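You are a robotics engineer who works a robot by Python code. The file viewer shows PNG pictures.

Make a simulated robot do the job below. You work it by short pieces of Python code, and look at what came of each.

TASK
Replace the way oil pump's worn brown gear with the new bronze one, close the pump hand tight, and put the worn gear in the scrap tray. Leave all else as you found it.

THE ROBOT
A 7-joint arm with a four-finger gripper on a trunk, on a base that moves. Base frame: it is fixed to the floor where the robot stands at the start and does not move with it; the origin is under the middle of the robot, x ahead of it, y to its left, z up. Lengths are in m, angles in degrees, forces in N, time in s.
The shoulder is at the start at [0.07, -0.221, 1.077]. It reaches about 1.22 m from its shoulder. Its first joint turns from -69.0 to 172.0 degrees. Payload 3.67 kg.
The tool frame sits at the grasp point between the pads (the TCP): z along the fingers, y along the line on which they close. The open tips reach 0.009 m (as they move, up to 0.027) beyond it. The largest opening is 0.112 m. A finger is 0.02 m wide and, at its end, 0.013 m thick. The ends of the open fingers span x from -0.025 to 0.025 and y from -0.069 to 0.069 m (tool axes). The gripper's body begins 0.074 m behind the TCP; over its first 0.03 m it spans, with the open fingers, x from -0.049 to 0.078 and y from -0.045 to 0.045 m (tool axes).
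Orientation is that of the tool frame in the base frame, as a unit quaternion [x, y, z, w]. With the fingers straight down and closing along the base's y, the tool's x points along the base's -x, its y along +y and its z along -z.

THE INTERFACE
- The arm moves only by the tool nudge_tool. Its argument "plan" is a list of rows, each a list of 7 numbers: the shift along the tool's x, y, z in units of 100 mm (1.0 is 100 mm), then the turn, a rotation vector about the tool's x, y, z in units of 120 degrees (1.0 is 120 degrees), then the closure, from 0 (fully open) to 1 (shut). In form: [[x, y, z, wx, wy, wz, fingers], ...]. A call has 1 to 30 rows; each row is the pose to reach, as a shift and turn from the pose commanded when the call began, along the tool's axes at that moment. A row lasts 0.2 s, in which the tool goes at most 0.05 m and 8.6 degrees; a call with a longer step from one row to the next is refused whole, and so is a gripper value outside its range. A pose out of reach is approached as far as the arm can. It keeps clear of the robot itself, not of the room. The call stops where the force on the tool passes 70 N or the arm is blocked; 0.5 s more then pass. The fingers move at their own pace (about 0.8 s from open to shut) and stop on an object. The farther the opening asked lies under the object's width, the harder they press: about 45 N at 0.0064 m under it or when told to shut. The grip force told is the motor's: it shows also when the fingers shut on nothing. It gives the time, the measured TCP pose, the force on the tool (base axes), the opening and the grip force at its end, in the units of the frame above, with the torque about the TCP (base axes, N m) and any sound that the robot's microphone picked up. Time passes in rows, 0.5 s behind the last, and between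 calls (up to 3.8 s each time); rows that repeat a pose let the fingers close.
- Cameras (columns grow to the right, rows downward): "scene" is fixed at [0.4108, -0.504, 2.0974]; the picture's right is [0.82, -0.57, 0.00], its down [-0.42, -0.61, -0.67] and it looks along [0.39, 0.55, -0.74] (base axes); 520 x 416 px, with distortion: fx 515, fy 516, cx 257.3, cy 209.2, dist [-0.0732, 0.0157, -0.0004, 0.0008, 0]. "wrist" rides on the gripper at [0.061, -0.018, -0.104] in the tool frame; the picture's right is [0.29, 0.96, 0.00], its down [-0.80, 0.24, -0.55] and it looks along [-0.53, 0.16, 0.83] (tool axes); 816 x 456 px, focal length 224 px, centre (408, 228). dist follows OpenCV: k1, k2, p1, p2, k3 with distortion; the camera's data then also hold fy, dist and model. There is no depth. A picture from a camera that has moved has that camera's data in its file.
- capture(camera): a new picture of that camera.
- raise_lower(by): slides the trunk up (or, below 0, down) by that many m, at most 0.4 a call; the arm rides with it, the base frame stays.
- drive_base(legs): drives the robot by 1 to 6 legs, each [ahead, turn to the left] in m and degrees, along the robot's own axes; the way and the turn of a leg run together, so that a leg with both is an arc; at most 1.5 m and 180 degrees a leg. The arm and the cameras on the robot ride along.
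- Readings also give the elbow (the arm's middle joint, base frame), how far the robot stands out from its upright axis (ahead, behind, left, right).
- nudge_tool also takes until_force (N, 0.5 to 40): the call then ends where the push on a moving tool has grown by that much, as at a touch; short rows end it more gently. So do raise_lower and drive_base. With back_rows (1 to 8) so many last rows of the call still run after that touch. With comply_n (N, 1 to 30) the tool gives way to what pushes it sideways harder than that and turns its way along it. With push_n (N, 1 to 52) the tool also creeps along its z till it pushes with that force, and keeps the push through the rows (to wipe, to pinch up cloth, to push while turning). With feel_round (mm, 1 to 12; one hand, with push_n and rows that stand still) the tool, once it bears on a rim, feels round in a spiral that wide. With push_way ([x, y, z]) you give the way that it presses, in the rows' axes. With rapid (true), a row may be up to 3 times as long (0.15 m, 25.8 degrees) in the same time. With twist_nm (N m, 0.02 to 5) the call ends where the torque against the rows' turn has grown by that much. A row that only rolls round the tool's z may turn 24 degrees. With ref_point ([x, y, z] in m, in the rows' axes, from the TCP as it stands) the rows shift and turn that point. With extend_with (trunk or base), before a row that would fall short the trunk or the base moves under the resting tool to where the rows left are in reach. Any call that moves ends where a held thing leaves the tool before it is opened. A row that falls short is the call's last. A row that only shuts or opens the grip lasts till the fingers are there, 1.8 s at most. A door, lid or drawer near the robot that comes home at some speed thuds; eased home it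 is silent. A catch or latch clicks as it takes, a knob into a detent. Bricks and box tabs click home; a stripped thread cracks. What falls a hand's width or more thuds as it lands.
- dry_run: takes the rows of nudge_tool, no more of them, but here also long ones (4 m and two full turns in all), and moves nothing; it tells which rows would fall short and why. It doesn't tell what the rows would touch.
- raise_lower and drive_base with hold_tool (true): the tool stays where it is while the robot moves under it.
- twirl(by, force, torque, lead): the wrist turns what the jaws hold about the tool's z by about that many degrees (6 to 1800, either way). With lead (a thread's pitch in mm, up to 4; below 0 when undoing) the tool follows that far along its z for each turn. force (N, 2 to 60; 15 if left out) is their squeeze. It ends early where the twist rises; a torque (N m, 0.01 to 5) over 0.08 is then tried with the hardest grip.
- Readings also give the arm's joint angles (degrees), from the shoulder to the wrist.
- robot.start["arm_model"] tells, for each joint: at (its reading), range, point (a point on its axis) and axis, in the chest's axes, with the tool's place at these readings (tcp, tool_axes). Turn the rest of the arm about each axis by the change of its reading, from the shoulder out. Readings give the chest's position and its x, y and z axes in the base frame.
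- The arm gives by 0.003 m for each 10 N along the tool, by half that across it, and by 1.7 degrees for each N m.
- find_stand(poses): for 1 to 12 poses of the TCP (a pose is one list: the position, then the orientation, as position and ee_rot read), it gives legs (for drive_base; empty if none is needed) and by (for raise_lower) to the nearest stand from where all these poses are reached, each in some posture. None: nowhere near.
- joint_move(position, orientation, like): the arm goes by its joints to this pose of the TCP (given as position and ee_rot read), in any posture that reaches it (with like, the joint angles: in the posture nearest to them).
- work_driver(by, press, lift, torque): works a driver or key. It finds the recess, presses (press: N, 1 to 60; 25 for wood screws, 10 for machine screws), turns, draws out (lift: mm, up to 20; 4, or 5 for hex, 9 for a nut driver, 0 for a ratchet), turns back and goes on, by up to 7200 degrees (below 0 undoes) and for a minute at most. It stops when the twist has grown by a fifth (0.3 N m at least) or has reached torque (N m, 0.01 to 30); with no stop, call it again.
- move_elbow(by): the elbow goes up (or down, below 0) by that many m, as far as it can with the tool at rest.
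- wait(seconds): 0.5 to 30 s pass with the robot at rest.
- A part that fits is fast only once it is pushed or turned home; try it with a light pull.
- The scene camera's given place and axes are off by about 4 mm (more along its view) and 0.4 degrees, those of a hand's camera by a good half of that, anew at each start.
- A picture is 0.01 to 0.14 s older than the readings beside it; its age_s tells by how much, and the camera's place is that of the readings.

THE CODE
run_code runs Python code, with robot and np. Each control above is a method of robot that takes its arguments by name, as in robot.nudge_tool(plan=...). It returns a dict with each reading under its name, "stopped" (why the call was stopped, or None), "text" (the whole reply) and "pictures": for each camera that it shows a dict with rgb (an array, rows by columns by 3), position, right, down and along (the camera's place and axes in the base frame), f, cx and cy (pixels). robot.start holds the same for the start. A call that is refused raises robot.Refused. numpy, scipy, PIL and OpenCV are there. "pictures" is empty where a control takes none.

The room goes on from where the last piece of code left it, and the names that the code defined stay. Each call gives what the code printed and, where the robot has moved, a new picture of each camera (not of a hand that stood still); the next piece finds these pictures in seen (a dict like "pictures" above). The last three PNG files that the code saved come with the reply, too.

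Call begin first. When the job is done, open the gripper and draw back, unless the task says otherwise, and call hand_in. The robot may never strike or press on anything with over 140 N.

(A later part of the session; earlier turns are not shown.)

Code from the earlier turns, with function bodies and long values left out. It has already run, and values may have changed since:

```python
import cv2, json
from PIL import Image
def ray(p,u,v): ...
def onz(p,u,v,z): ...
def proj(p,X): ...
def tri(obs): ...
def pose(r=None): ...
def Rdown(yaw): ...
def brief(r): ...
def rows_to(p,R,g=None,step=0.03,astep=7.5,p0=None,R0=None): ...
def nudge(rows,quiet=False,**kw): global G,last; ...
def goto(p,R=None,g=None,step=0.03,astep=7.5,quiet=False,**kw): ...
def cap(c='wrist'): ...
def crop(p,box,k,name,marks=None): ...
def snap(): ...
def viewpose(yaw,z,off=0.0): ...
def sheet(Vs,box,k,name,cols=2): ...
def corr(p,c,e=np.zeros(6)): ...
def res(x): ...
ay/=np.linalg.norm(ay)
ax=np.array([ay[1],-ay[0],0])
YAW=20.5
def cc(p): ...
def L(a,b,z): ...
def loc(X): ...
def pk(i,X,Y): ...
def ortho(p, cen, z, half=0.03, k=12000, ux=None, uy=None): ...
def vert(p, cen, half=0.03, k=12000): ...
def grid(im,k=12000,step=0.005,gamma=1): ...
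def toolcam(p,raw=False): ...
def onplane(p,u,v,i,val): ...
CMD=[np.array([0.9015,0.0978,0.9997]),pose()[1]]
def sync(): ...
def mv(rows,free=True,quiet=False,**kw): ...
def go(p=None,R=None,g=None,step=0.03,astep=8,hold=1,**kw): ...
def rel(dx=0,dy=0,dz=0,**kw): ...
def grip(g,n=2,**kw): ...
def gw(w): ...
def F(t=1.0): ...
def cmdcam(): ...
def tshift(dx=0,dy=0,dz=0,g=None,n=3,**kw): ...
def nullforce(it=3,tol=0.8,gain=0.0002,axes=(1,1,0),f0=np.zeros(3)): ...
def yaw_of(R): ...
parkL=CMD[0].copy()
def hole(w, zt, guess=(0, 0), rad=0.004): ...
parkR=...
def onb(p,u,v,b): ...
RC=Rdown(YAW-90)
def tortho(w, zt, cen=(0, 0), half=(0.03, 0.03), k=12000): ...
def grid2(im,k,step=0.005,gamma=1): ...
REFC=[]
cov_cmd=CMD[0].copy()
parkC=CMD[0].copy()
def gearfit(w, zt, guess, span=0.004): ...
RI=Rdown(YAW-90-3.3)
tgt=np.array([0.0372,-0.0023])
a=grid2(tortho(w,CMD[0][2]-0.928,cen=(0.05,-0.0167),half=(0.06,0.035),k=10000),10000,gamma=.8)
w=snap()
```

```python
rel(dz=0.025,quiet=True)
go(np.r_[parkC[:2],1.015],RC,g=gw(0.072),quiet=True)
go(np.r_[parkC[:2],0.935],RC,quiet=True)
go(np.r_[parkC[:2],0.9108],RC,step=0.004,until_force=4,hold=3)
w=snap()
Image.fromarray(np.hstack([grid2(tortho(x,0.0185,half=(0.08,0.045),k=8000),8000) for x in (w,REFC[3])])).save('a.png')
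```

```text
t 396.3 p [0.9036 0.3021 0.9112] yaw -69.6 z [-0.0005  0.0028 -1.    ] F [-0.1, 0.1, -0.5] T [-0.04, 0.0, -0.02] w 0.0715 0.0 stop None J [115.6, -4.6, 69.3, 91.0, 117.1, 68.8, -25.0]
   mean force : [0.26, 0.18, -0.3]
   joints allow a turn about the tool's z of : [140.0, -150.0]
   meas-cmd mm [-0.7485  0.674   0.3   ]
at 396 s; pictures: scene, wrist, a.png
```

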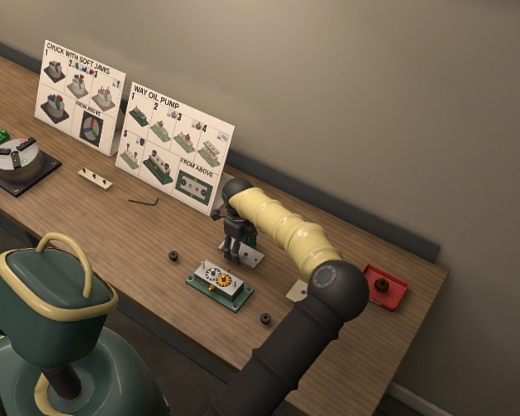

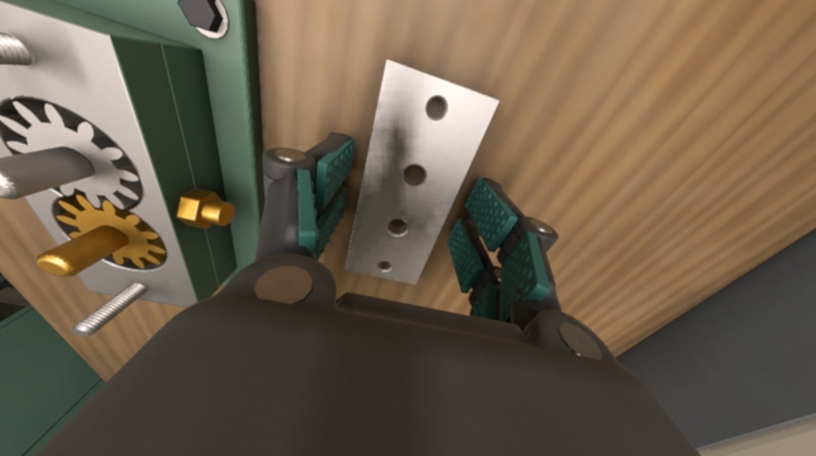

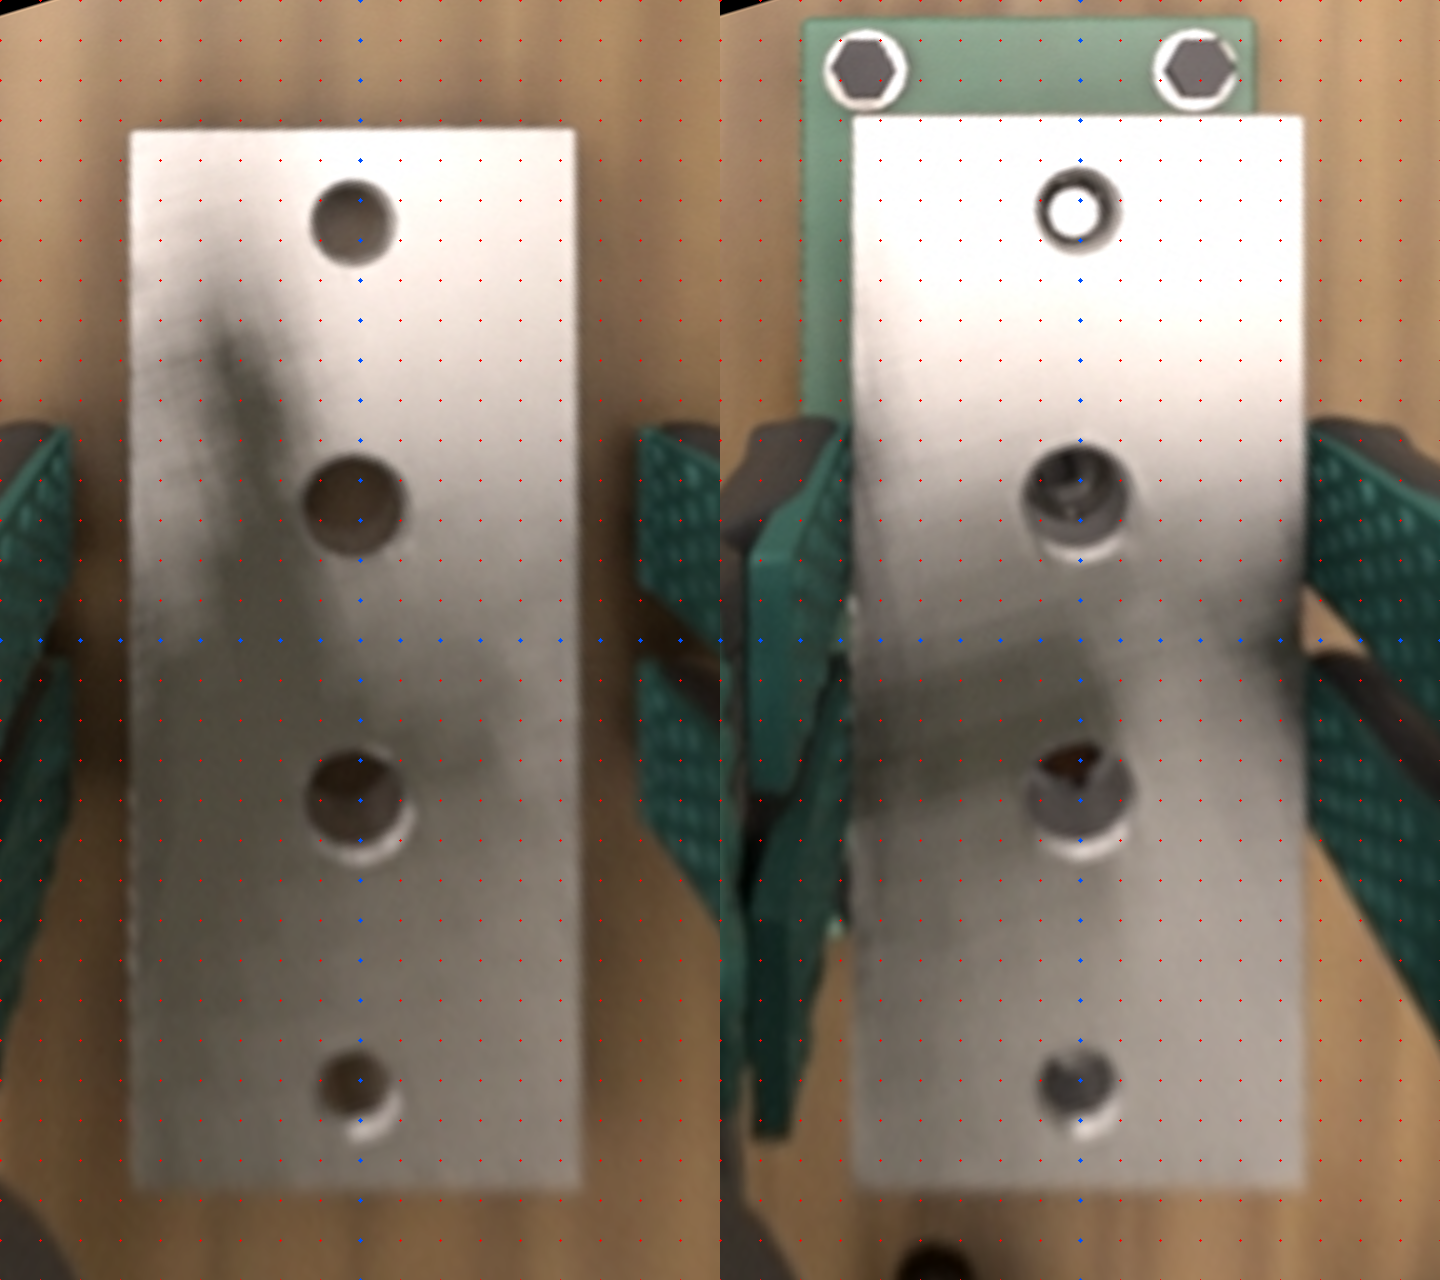

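```python
tshift(-0.0013,-0.0006,0,quiet=True)
grip(gw(0.060),1,quiet=True);grip(gw(0.051),2);F(0.5)
rel(dz=0.015,step=0.004,quiet=True);F(0.5)
go(np.r_[CMD[0][:2],1.012],RC,step=0.02,quiet=True)
go(np.r_[cov_cmd[:2],1.012],RC,step=0.02,quiet=True)
for x in REFC: print(x['cmd'],x['tcp'])
go(REFC[5]['cmd'],RC,step=0.004,until_force=3,hold=3)
w=snap()
Image.fromarray(np.hstack([grid2(tortho(x,0.0185,cen=(0.045,0),half=(0.04,0.035),k=12000),12000) for x in (w,REFC[5])])).save('a.png')
```

```text
t 398.6 p [0.9049 0.301  0.9122] yaw -69.6 z [ 0.0006  0.0044 -1.    ] F [-0.2, -0.7, 2.5] T [0.2, 0.18, 0.0] w 0.0561 31.3 stop None J [115.9, -4.6, 68.9, 91.1, 117.3, 68.4, -25.1]
   mean force : [-0.17, 0.01, 0.38]
   joints allow a turn about the tool's z of : [140.0, -150.0]
   meas-cmd mm [0.6591 1.0017 1.301 ]
F base [-0.08  0.33  0.97] tool [ 0.34  0.04 -0.97] T [0.14, 0.17, 0.01] p [0.9049, 0.301, 0.9122] w 0.0561
F base [ 0.1  -0.01 -1.99] tool [-0.04  0.09  1.99] T [0.02, -0.01, 0.0] p [0.9048, 0.3, 0.9265] w 0.0561
[0.7877 0.2351 0.9574] [0.7868 0.2356 0.9586]
[0.7877 0.2351 0.9634] [0.7885 0.2358 0.9635]
[0.7877 0.2351 0.9714] [0.7876 0.2349 0.9711]
[0.7877 0.2351 0.9794] [0.7874 0.2368 0.9803]
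[0.7877 0.2351 0.9854] [0.7867 0.2339 0.9865]
[0.7877 0.2351 0.9914] [0.7857 0.2351 0.9918]
[0.7877 0.2351 1.0014] [0.7875 0.2343 1.0023]
t 405.8 p [0.7876 0.2351 0.9914] yaw -69.6 z [-0.0016  0.0011 -1.    ] F [0.8, 0.9, -1.6] T [0.0, -0.02, 0.01] w 0.0561 31.4 stop None J [125.1, 3.3, 74.5, 109.4, 121.2, 68.5, -15.5]
   mean force : [-0.19, -0.4, -2.2]
   joints allow a turn about the tool's z of : [220.0, -160.0]
   meas-cmd mm [-0.0548  0.0212  0.0179]
at 406 s; pictures: scene, wrist, a.png
```

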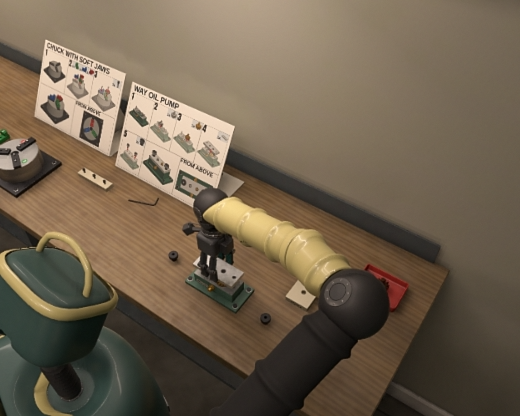

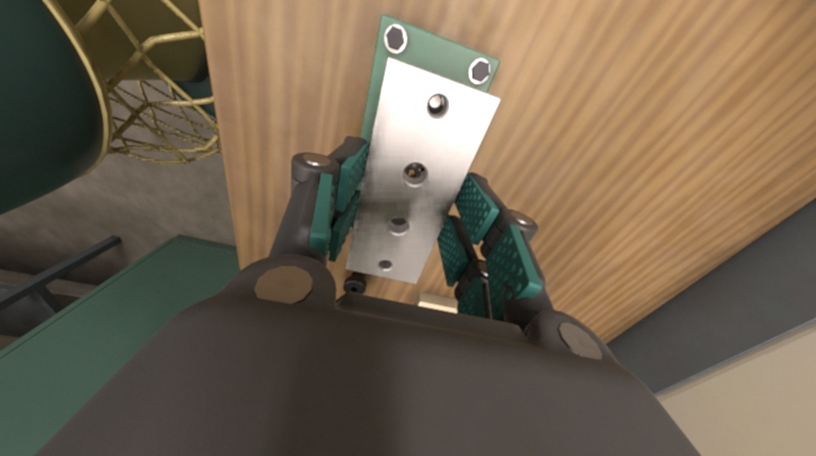

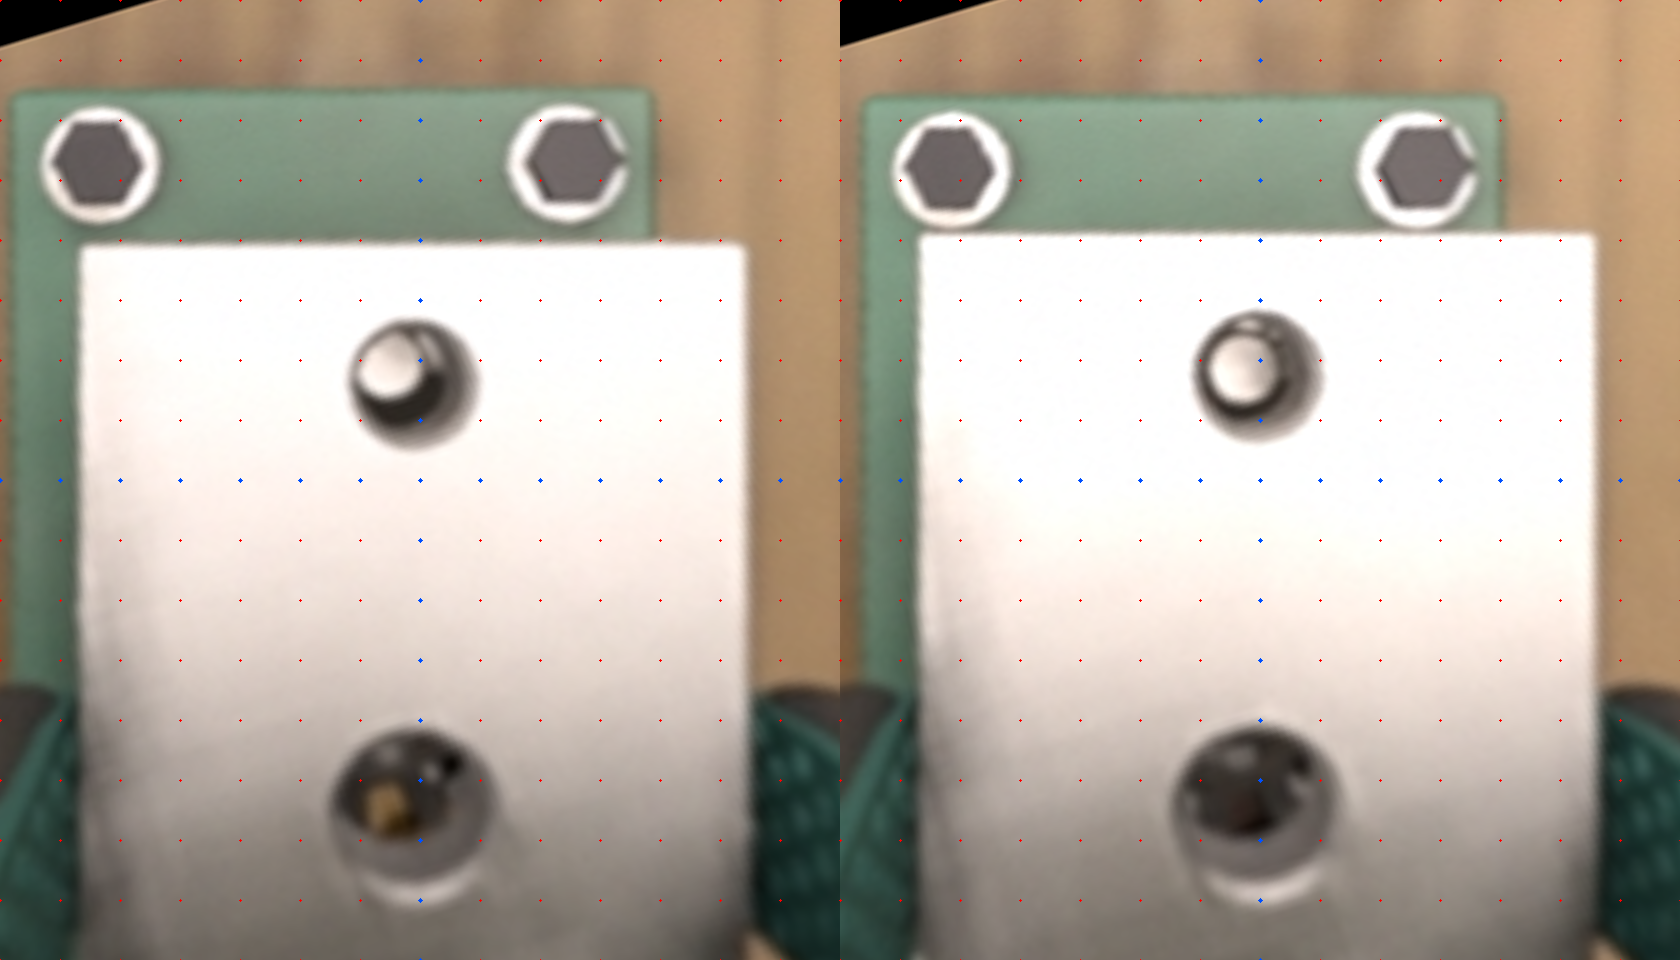

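```python
tshift(0.001,-0.0004,0,quiet=True)
r=go(np.r_[CMD[0][:2],0.978],step=0.001,until_force=4,free=False);F(0.5)
w=snap()
if not r['stopped']:
    r=go(np.r_[CMD[0][:2],0.954],step=0.001,until_force=5,free=False);F(0.5)
w2=snap()
Image.fromarray(np.hstack([grid2(tortho(x,0.0195,half=(0.08,0.04),k=8000),8000) for x in (w,w2)])).save('a.png')
```

```text
t 409.7 p [0.7876 0.2367 0.9786] yaw -69.6 z [-0.0016  0.0011 -1.    ] F [-0.2, 0.5, -2.2] T [-0.02, 0.0, 0.01] w 0.0561 31.3 stop None J [124.5, 2.8, 73.8, 109.8, 120.3, 67.5, -14.9]
   joints allow a turn about the tool's z of : [220.0, -160.0]
   meas-cmd mm [0.6696 0.8242 0.6   ]
F base [ 0.06 -0.53 -2.36] tool [-0.52 -0.13  2.36] T [-0.01, 0.03, -0.01] p [0.7876, 0.2367, 0.9786] w 0.0561
t 415.1 p [0.7881 0.2358 0.9598] yaw -69.6 z [-0.0033  0.0023 -1.    ] F [-0.4, 0.2, -1.4] T [0.06, -0.01, 0.05] w 0.0561 31.5 stop stopped in row 22: the force on the tool changed by as much as was asked; the commanded pose now lies on the row's line, as far along as the tool got J [123.5, 2.4, 72.7, 110.3, 118.9, 66.2, -14.3]
   joints allow a turn about the tool's z of : [170.0, -160.0]
   stopped in row 22 : the force on the tool changed by as much as was asked; the commanded pose now lies on the row's line, as far along as the tool got
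   meas-cmd mm [0. 0. 0.]
F base [-0.86  0.86 -1.98] tool [ 1.1  -0.5   1.98] T [0.07, -0.01, -0.01] p [0.7881, 0.2358, 0.9598] w 0.0561
at 416 s; pictures: scene, wrist, a.png
```

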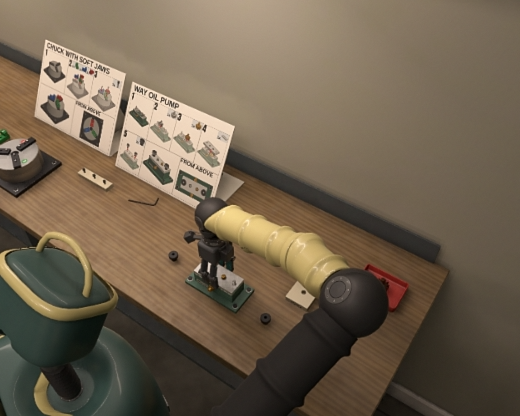

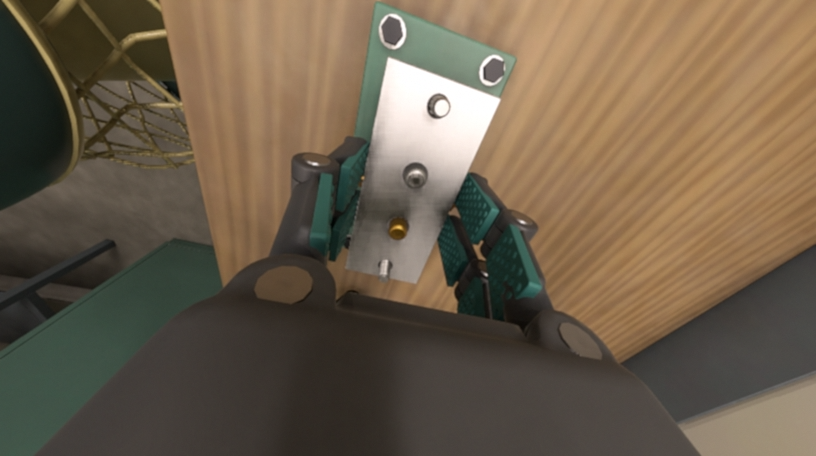

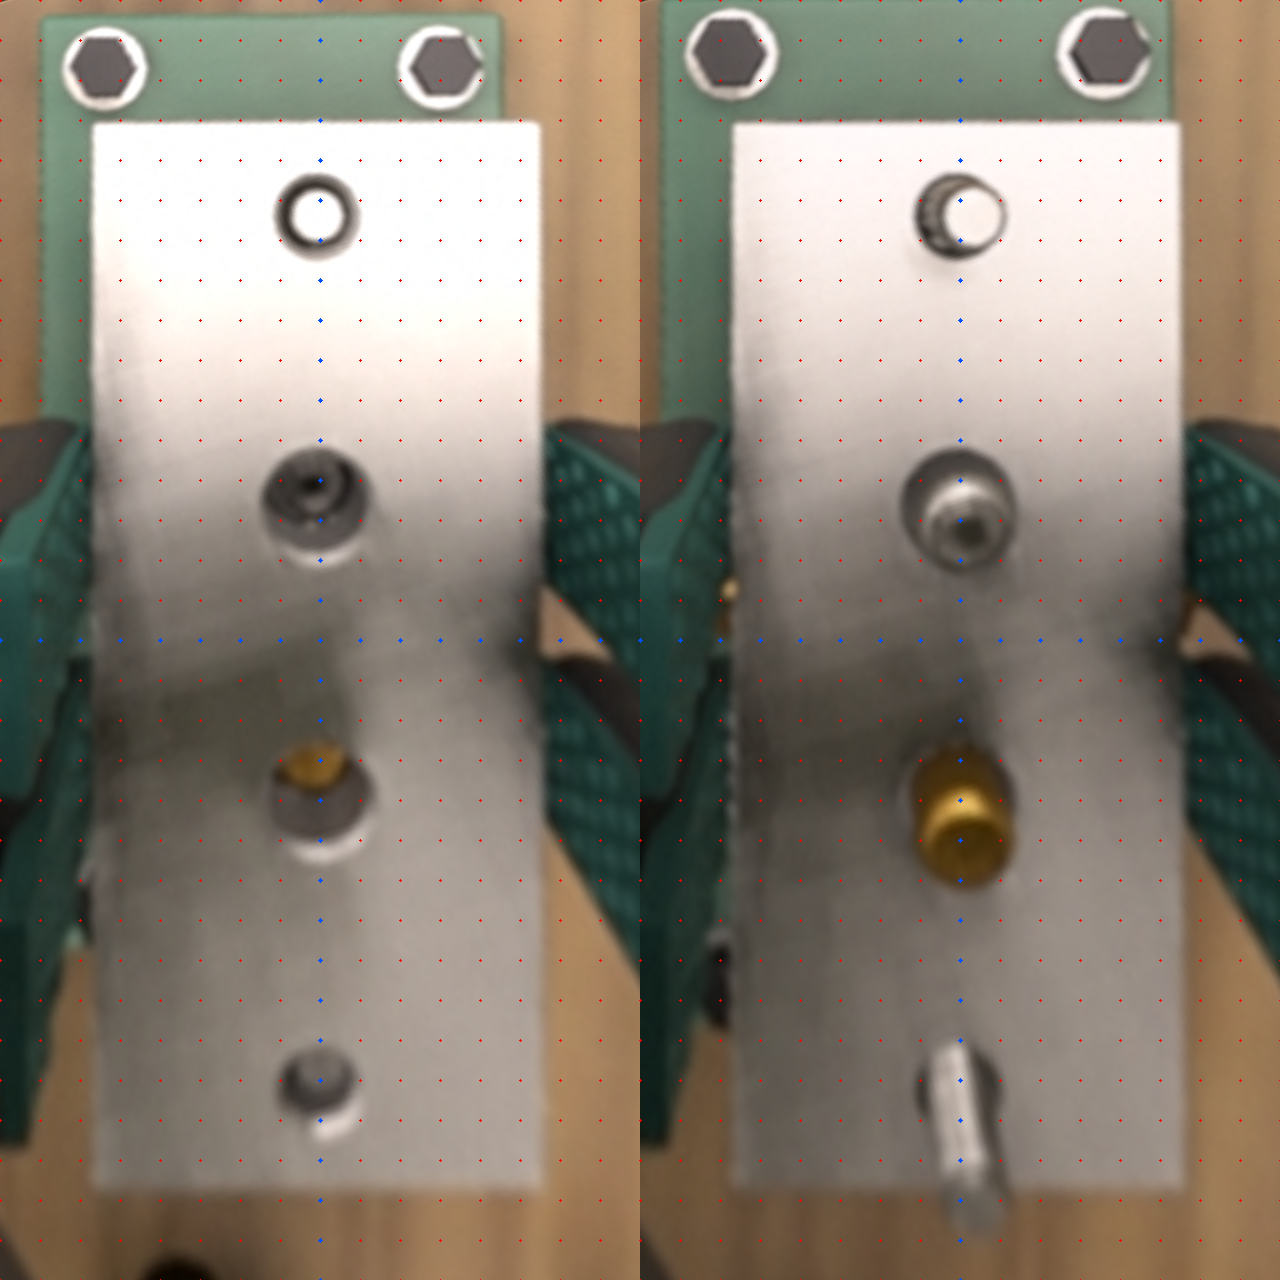

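```python
tshift(0,0,0.0007,quiet=True);F(0.5)
grip(gw(0.060),1,quiet=True);grip(gw(0.072),1,quiet=True)
wc=snap()
rel(dz=0.03,step=0.006,quiet=True)
go(L(0,0.0,1.02),RC,quiet=True)
go(np.r_[parkL[:2],1.02],Rdown(YAW),g=gw(0.045),quiet=True)
go(np.r_[parkL[:2],0.94],quiet=True,hold=2)
w=snap();h,sc=hole(w,CMD[0][2]-0.9031);print(h,sc)
tshift(h[0],h[1],0,quiet=True)
go(np.r_[CMD[0][:2],0.9192],step=0.004,until_force=4,hold=3)
w=snap();h,sc=hole(w,0.0162);print(h,sc)
Image.fromarray(np.hstack([grid2(tortho(wc,0.0195,half=(0.08,0.04),k=6000),6000),grid2(tortho(w,0.0162,half=(0.04,0.03),k=12000),12000,gamma=.6)])).save('a.png')
```

```text
F base [ 0.66 -0.58  0.01] tool [-0.77  0.42 -0.01] T [0.13, -0.04, -0.02] p [0.7876, 0.2362, 0.9596] w 0.0561
[-0.0001 -0.001 ] 0.3039809465408325
t 427.0 p [0.7289 0.3938 0.9181] yaw 20.6 z [ 0.  0. -1.] F [0.4, 1.1, -0.2] T [0.01, -0.01, 0.02] w 0.0447 0.0 stop None J [108.9, -13.7, 83.3, 96.9, 107.3, 77.1, -93.4]
   mean force : [-0.39, 0.53, -0.11]
   joints allow a turn about the tool's z of : [150.0, -80.0]
   meas-cmd mm [-1.1698  0.0601 -0.825 ]
[-0.0003  0.0011] 0.7786654233932495
at 427 s; pictures: scene, wrist, a.png
```

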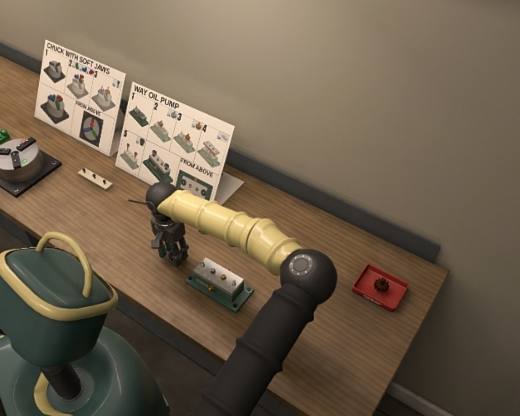

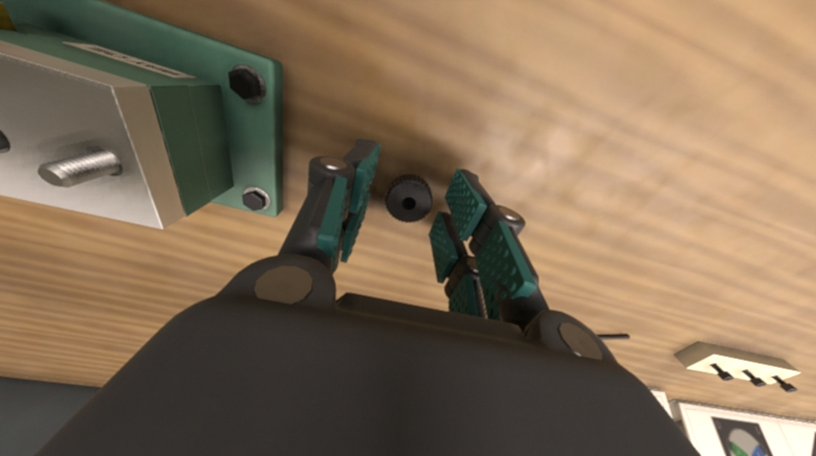

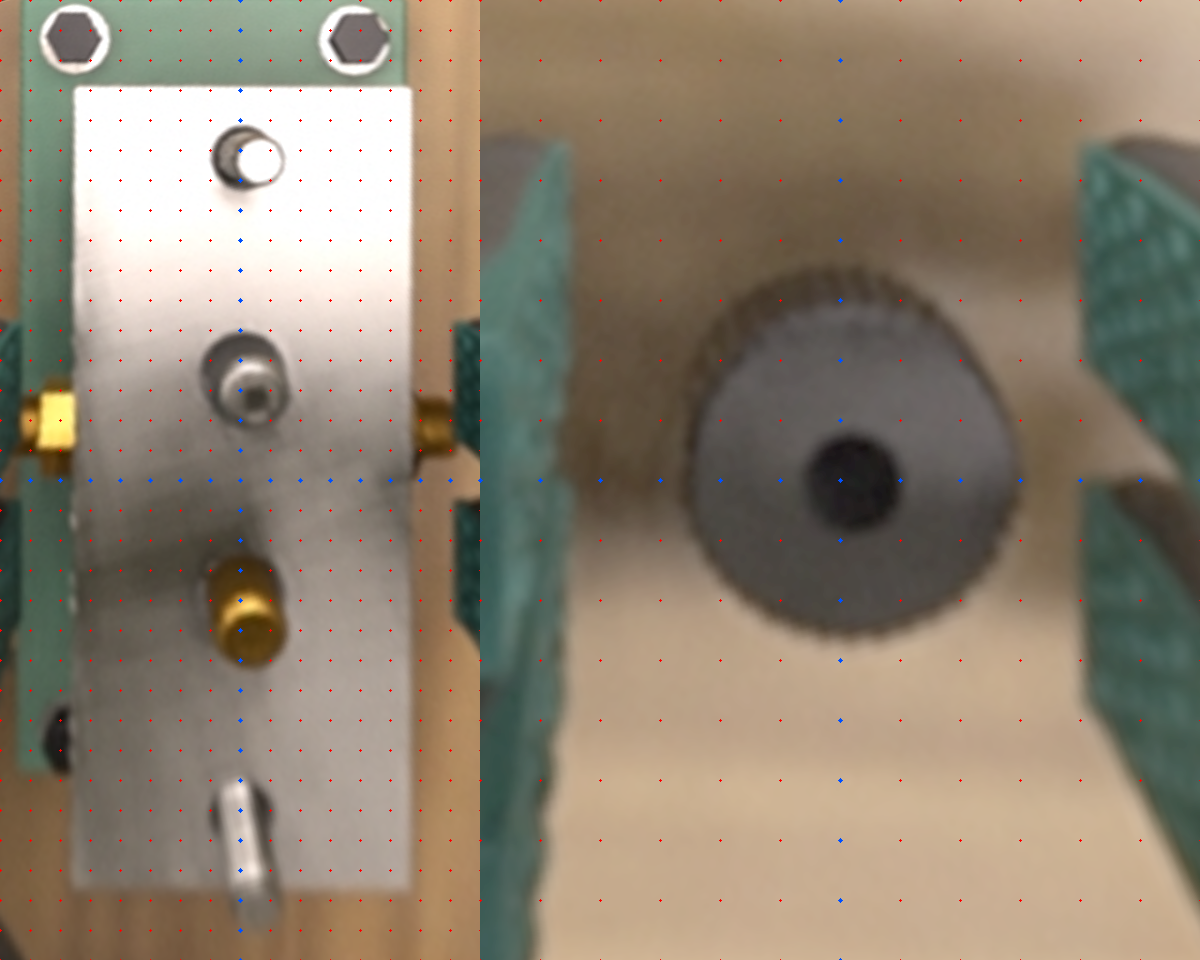

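```python
tshift(-0.0002,0.0010,0,quiet=True)
grip(gw(0.030),1,quiet=True);grip(gw(0.020),2)
rel(dz=0.015,step=0.004,quiet=True)
w=snap();hL=hole(w,0.0162);print('in hand',hL)
go(np.r_[CMD[0][:2],1.02],Rdown(YAW),quiet=True)
go(L(-0.0005,0.0532,1.02),Rdown(YAW),quiet=True)
go(L(-0.0005,0.0532,1.004),step=0.005,hold=3)
BOLT={'FL':(-0.0324,0.0800),'FR':(-0.0324,-0.0800)}
def findbolt(w,cam,X):
    k=8000;half=0.010
    im=ortho({**cam,'rgb':w['rgb']},X,X[2],half,k).astype(np.float32)
    g=np.log(im.mean(2)+10)
    m=int(0.0075*k);yy,xx=np.mgrid[-m:m+1,-m:m+1];rr=np.hypot(xx,yy)/k
    k1=((rr>0.0056)&(rr<0.0068)).astype(np.float32);k2=((rr>0.0036)&(rr<0.0050)).astype(np.float32)
    sc=cv2.filter2D(g,-1,k1/k1.sum()-k2/k2.sum());n=sc.shape[0];c=n//2;q=int(0.004*k)
    sub=sc[c-q:c+q,c-q:c+q];j,i=np.unravel_index(sub.argmax(),sub.shape);j+=c-q;i+=c-q
    Xd=X+(-ay)*((i+.5)/k-half)+(-ax)*((j+.5)/k-half)
    v=im.astype(np.uint8).copy();cv2.circle(v,(int(i),int(j)),3,(255,0,0),-1)
    return Xd,v
def locate(w,show=None):
    cam=cmdcam();vs=[];D=[]
    for n,(a,b) in BOLT.items():
        X=L(a,b,0.8945);Xd,v=findbolt(w,cam,X);vs.append(v);D.append(Xd)
    o=cam['position'];s_=0.16/np.linalg.norm(D[0]-D[1]);D=[o+(d-o)*s_ for d in D]
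    u=(D[0]-D[1])/0.16;a_=np.array([u[1],-u[0],0]);mid=(D[0]+D[1])/2+0.0324*a_
    if show: Image.fromarray(np.hstack(vs)).resize((640,320)).save(show)
    return dict(L=mid+0.0547*u,R=mid-0.0547*u,yaw=np.degrees(np.arctan2(a_[1],a_[0])))
w=snap();lc=locate(w,'b.png');print(lc)
print('stud in tool',CMD[1].inv().apply(lc['L']-CMD[0]))
Image.fromarray(grid2(tortho(w,CMD[0][2]-0.9395,half=(0.04,0.04),k=12000),12000,gamma=.7)).save('a.png')
```

```text
t 429.4 p [0.7302 0.3939 0.9186] yaw 20.6 z [ 0.  0. -1.] F [0.2, 0.0, 0.6] T [0.0, -0.01, -0.01] w 0.0252 26.2 stop None J [108.9, -13.8, 83.3, 96.8, 107.3, 77.1, -93.4]
   mean force : [-0.29, 0.08, 0.31]
   joints allow a turn about the tool's z of : [150.0, -80.0]
   meas-cmd mm [ 0.2948 -0.8463 -0.325 ]
in hand (array([-0.0003,  0.0001]), 0.4834859073162079)
t 434.7 p [0.7696 0.2862 1.0051] yaw 20.6 z [ 0.  0. -1.] F [-1.5, 0.3, -1.0] T [0.01, -0.01, -0.01] w 0.0252 26.7 stop None J [112.3, -0.1, 87.9, 105.3, 111.1, 82.3, -97.3]
   mean force : [0.29, 0.25, -0.69]
   joints allow a turn about the tool's z of : [240.0, -80.0]
   meas-cmd mm [-0.1817  0.8355  0.825 ]
{'L': array([0.77 , 0.285, 0.892]), 'R': array([0.808 , 0.1824, 0.892 ]), 'yaw': np.float64(20.35966954009958)}
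stud in tool [-0.     -0.0004  0.1123]
at 435 s; pictures: scene, wrist, b.png, a.png
```

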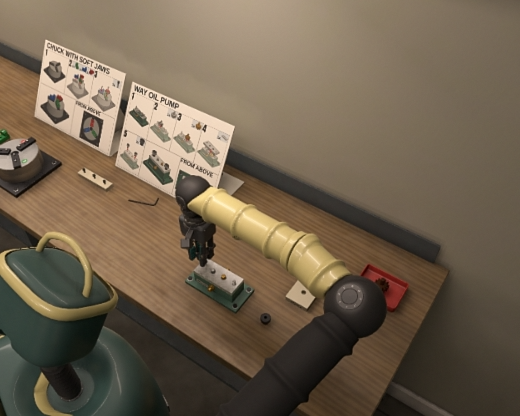

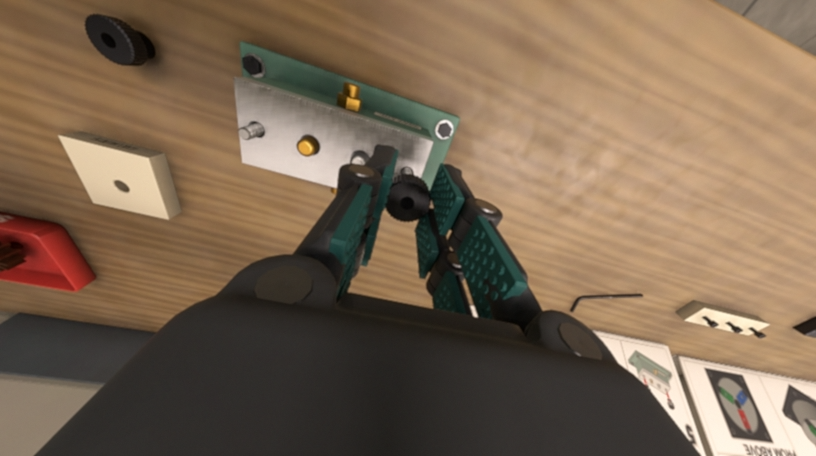

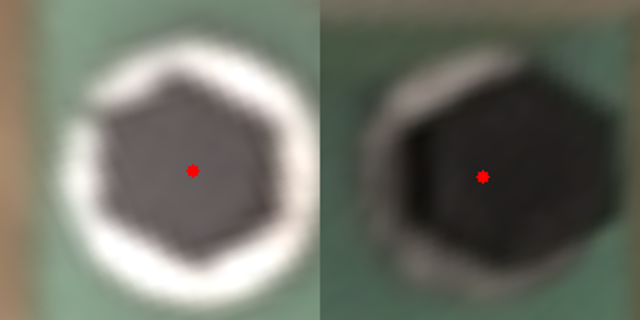

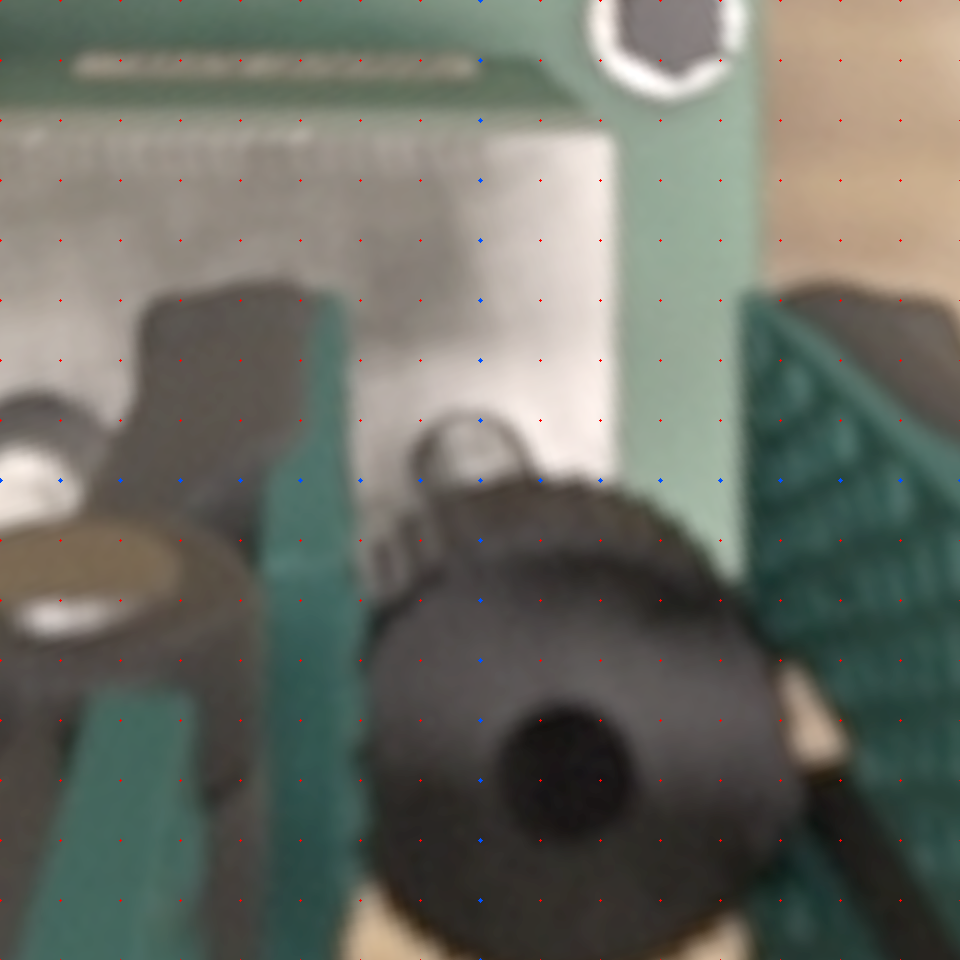

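```python
tshift(0.0005,-0.0007,0,quiet=True)
r=go(np.r_[CMD[0][:2],0.979],step=0.001,until_force=3,free=False);F(1)
w=snap();print(hole(w,0.0162));crop(w,(338,120,498,280),5,'a.png')
```

```text
t 440.3 p [0.7683 0.2856 0.9835] yaw 20.6 z [-0.0016 -0.0023 -1.    ] F [-1.4, -1.7, -0.1] T [-0.05, -0.02, 0.01] w 0.0252 26.1 stop stopped in row 22: the force on the tool changed by as much as was asked; the commanded pose now lies on the row's line, as far along as the tool got J [111.3, -0.3, 86.6, 106.0, 109.7, 81.2, -96.9]
   joints allow a turn about the tool's z of : [240.0, -80.0]
   stopped in row 22 : the force on the tool changed by as much as was asked; the commanded pose now lies on the row's line, as far along as the tool got
   meas-cmd mm [0. 0. 0.]
F base [-1.56 -0.52  0.1 ] tool [ 1.64  0.06 -0.1 ] T [-0.03, -0.02, 0.04] p [0.7683, 0.2856, 0.9835] w 0.0252
(array([-0.0002, -0.    ]), 0.9171878695487976)
at 441 s; pictures: scene, wrist, a.png
```

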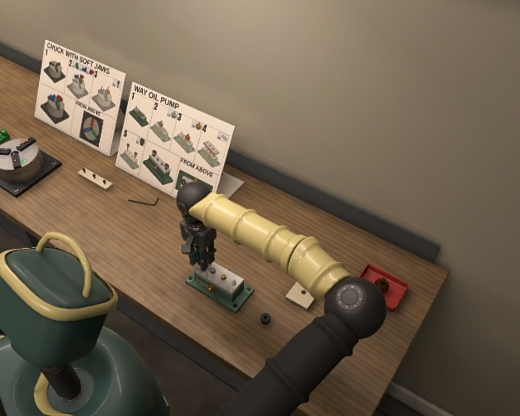

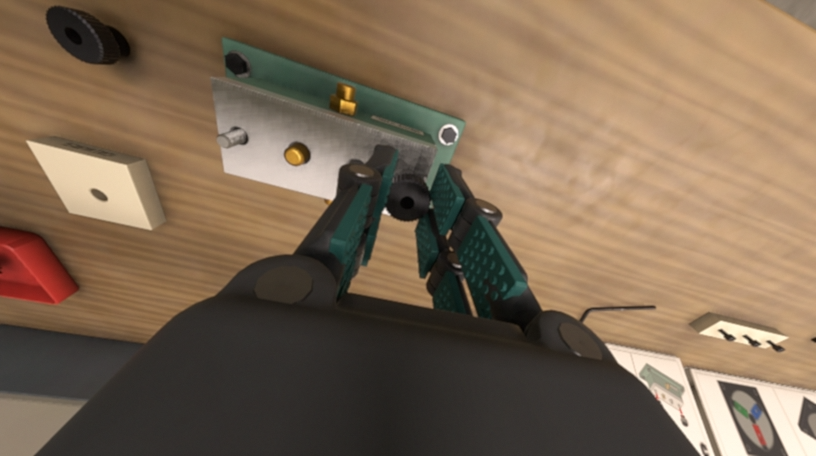

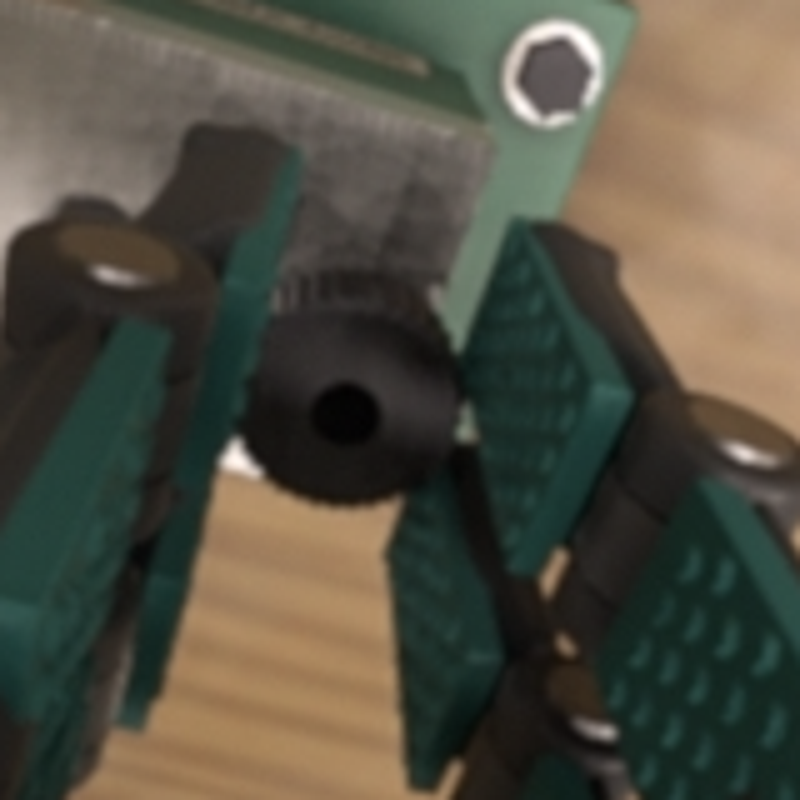

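```python
tshift(0.0002,0,0.0005,quiet=True);F(0.5)
last=robot.twirl(by=720,force=15,lead=1.25);print(last['text']);sync()
w=snap();print(hole(w,0.0162));crop(w,(338,120,498,280),5,'a.png')
```

```text
F base [ 1.69 -1.61  0.5 ] tool [-1.01 -2.1  -0.5 ] T [-0.04, -0.09, 0.02] p [0.7682, 0.2856, 0.9835] w 0.0252
clock: 482.6
position: [0.7695, 0.286, 0.981]
ee_rot: [0.985, 0.175, 0.0, -0.002]
force: [-0.7, -0.9, -1.0]
mean force: [-0.32, 0.45, -0.06]
wrist_torque: [-0.01, 0.01, -0.03]
grip_width: 0.0382
grip_force: 0.1
joint angles: [122.9, -2.0, 76.8, 106.1, 119.7, 69.3, 78.3]
elbow: [0.8037, -0.1721, 1.3541]
trunk travel left (down, up): [-0.529, 0.311]
robot x, y, heading: [0.2931, -0.0017, -0.3]
stands out: [0.596, 0.28, 0.349, 0.3]
chest position: [0.2961, -0.0009, 1.0791]
chest axes: [[1.0, -0.0042, -0.0003], [0.0042, 1.0, 0.0001], [0.0003, -0.0001, 1.0]]
fingers rolled: 720.0
strokes: 5
(array([ 0.0005, -0.    ]), 0.9277835488319397)
at 483 s; pictures: scene, wrist, a.png
```

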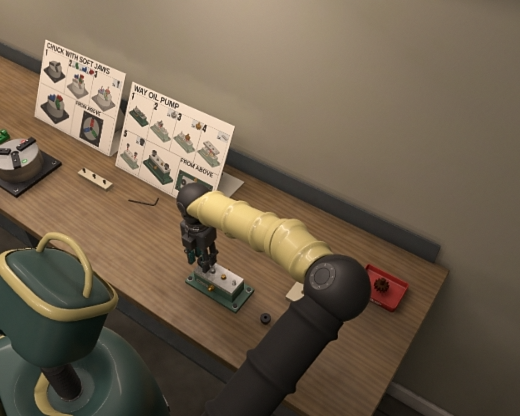

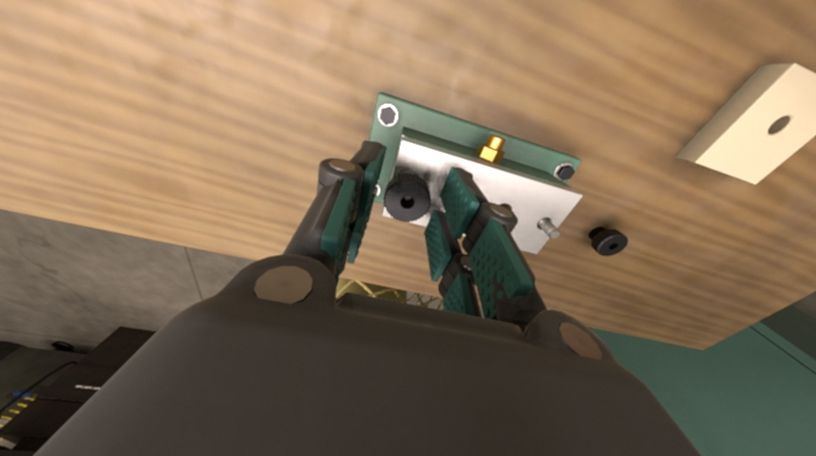

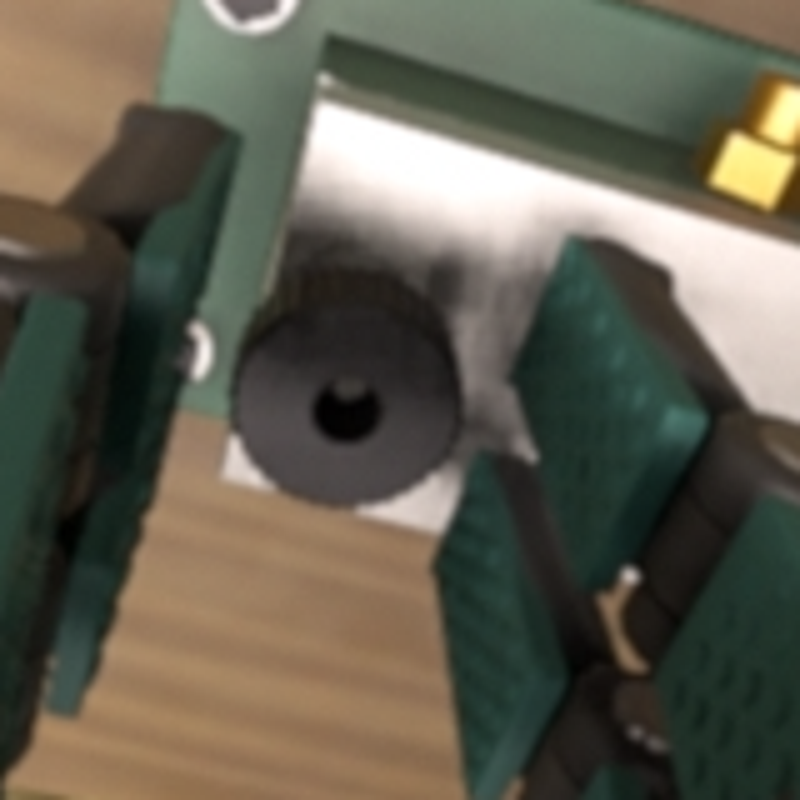

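```python
last=robot.twirl(by=900,force=15,torque=0.35,lead=1.25);print(last['text']);sync()
w=snap();print(hole(w,0.0162));crop(w,(338,120,498,280),5,'a.png')
```

```text
clock: 514.5
position: [0.7699, 0.2859, 0.9806]
ee_rot: [0.975, 0.223, -0.005, 0.0]
force: [-0.4, 0.0, 0.2]
mean force: [-0.02, 0.06, 0.18]
wrist_torque: [0.02, -0.03, 0.0]
grip_width: 0.0382
grip_force: 0.1
joint angles: [122.2, -1.9, 77.2, 105.8, 119.6, 70.1, 72.6]
elbow: [0.81, -0.1697, 1.3511]
trunk travel left (down, up): [-0.528, 0.312]
robot x, y, heading: [0.2931, -0.0017, -0.3]
stands out: [0.599, 0.28, 0.355, 0.3]
chest position: [0.296, -0.0009, 1.0791]
chest axes: [[1.0, -0.0043, -0.0002], [0.0043, 1.0, 0.0001], [0.0002, -0.0001, 1.0]]
fingers rolled: 385.0
strokes: 5
stopped: the twist at the wrist rose to the torque asked for
(array([ 0.001 , -0.0004]), 0.9105609655380249)
at 515 s; pictures: scene, wrist, a.png
```

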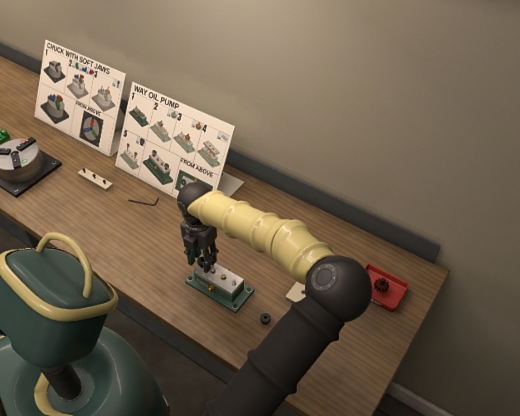

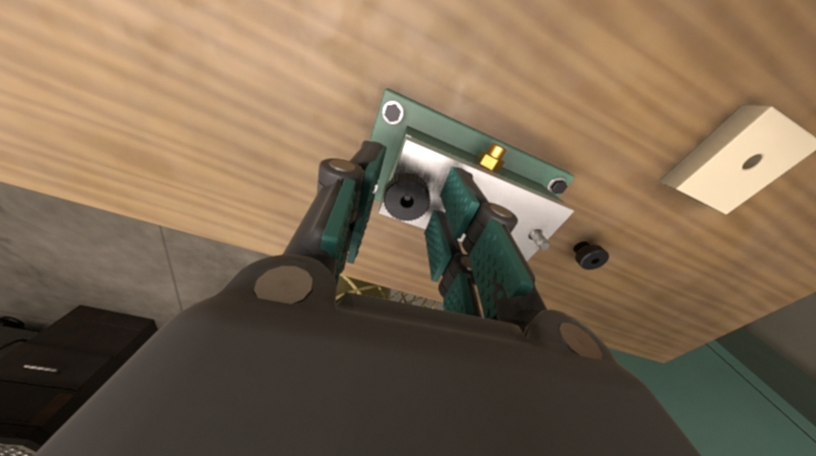

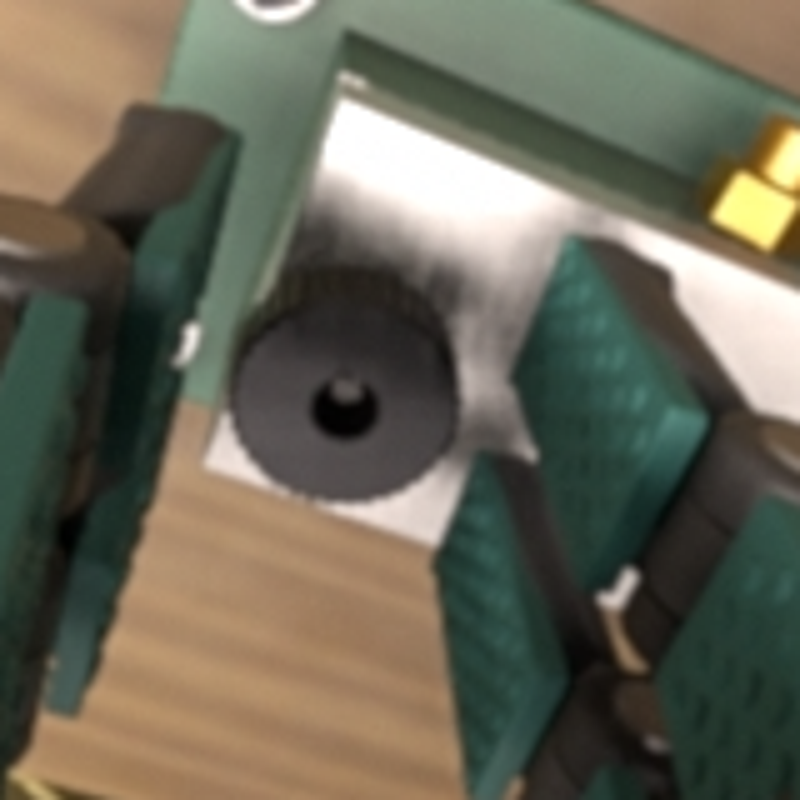

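```python
G=gw(0.0382)
rel(dz=0.04,step=0.008,g=gw(0.045),quiet=True)
go(L(0,0.0,1.025),Rdown(YAW),quiet=True)
go(np.r_[parkR[:2],1.02],Rdown(YAW),quiet=True)
go(np.r_[parkR[:2],0.94],quiet=True,hold=2)
w=snap();h,sc=hole(w,CMD[0][2]-0.9035);print(h,sc)
assert np.abs(h).max()<0.005
go(np.r_[CMD[0][:2],0.9198],step=0.004,until_force=4,hold=3)
for i in range(2):
    w=snap();h,sc=hole(w,0.0162);print(h,sc)
    if np.abs(h).max()<0.0006: break
    tshift(h[0]*.8,h[1]*.8,0,quiet=True)
w0=snap()
grip(gw(0.030),1,quiet=True);grip(gw(0.020),2)
rel(dz=0.015,step=0.004,quiet=True)
w=snap();hR=hole(w,0.0162);print('in hand',hR)
go(np.r_[CMD[0][:2],1.02],Rdown(YAW),quiet=True)
go(L(-0.0005,-0.0557,1.02),Rdown(YAW),quiet=True)
go(L(-0.0005,-0.0557,1.004),step=0.005,hold=3)
w=snap();lc=locate(w,'b.png');print(lc)
print('stud in tool',CMD[1].inv().apply(lc['R']-CMD[0]))
Image.fromarray(grid2(tortho(w,CMD[0][2]-0.9395,half=(0.04,0.04),k=12000),12000,gamma=.7)).save('a.png')
```

```text
[-0.0023  0.0005] 0.29191088676452637
t 525.5 p [0.8289 0.0677 0.9201] yaw 20.4 z [-0.0004  0.002  -1.    ] F [1.1, 0.5, 0.5] T [-0.02, 0.01, 0.0] w 0.0456 0.0 stop None J [95.5, 25.2, 91.7, 121.9, 96.2, 90.7, -103.8]
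   mean force : [0.02, -0.28, 0.0]
   joints allow a turn about the tool's z of : [280.0, -60.0]
   meas-cmd mm [ 0.225  -0.6188  0.225 ]
[-0.0012  0.0005] 0.5007863640785217
[-0.0006  0.0002] 0.513099193572998
t 527.9 p [0.8298 0.0691 0.9218] yaw 20.4 z [-0.0027  0.0036 -1.    ] F [0.4, -1.1, 0.2] T [0.0, 0.02, -0.01] w 0.0259 25.8 stop None J [95.5, 25.1, 91.7, 121.7, 96.4, 90.7, -103.9]
   mean force : [-0.06, 0.1, 0.16]
   joints allow a turn about the tool's z of : [280.0, -60.0]
   meas-cmd mm [0.3137 0.0947 1.924 ]
in hand (array([ 0.0005, -0.0002]), 0.5069065093994141)
t 533.2 p [0.8072 0.1831 1.0038] yaw 20.8 z [ 0.0011 -0.0059 -1.    ] F [0.3, 0.3, -0.3] T [0.02, 0.01, 0.01] w 0.0259 26.2 stop None J [101.8, 11.5, 95.5, 112.5, 103.8, 93.1, -99.2]
   mean force : [0.26, -0.26, -0.74]
   joints allow a turn about the tool's z of : [310.0, -70.0]
   meas-cmd mm [-0.5789  0.0155 -0.15  ]
{'L': array([0.769 , 0.2869, 0.8928]), 'R': array([0.8075, 0.1845, 0.8928]), 'yaw': np.float64(20.630892713680183)}
stud in tool [-0.0003  0.0017  0.1111]
at 533 s; pictures: scene, wrist, b.png, a.png
```

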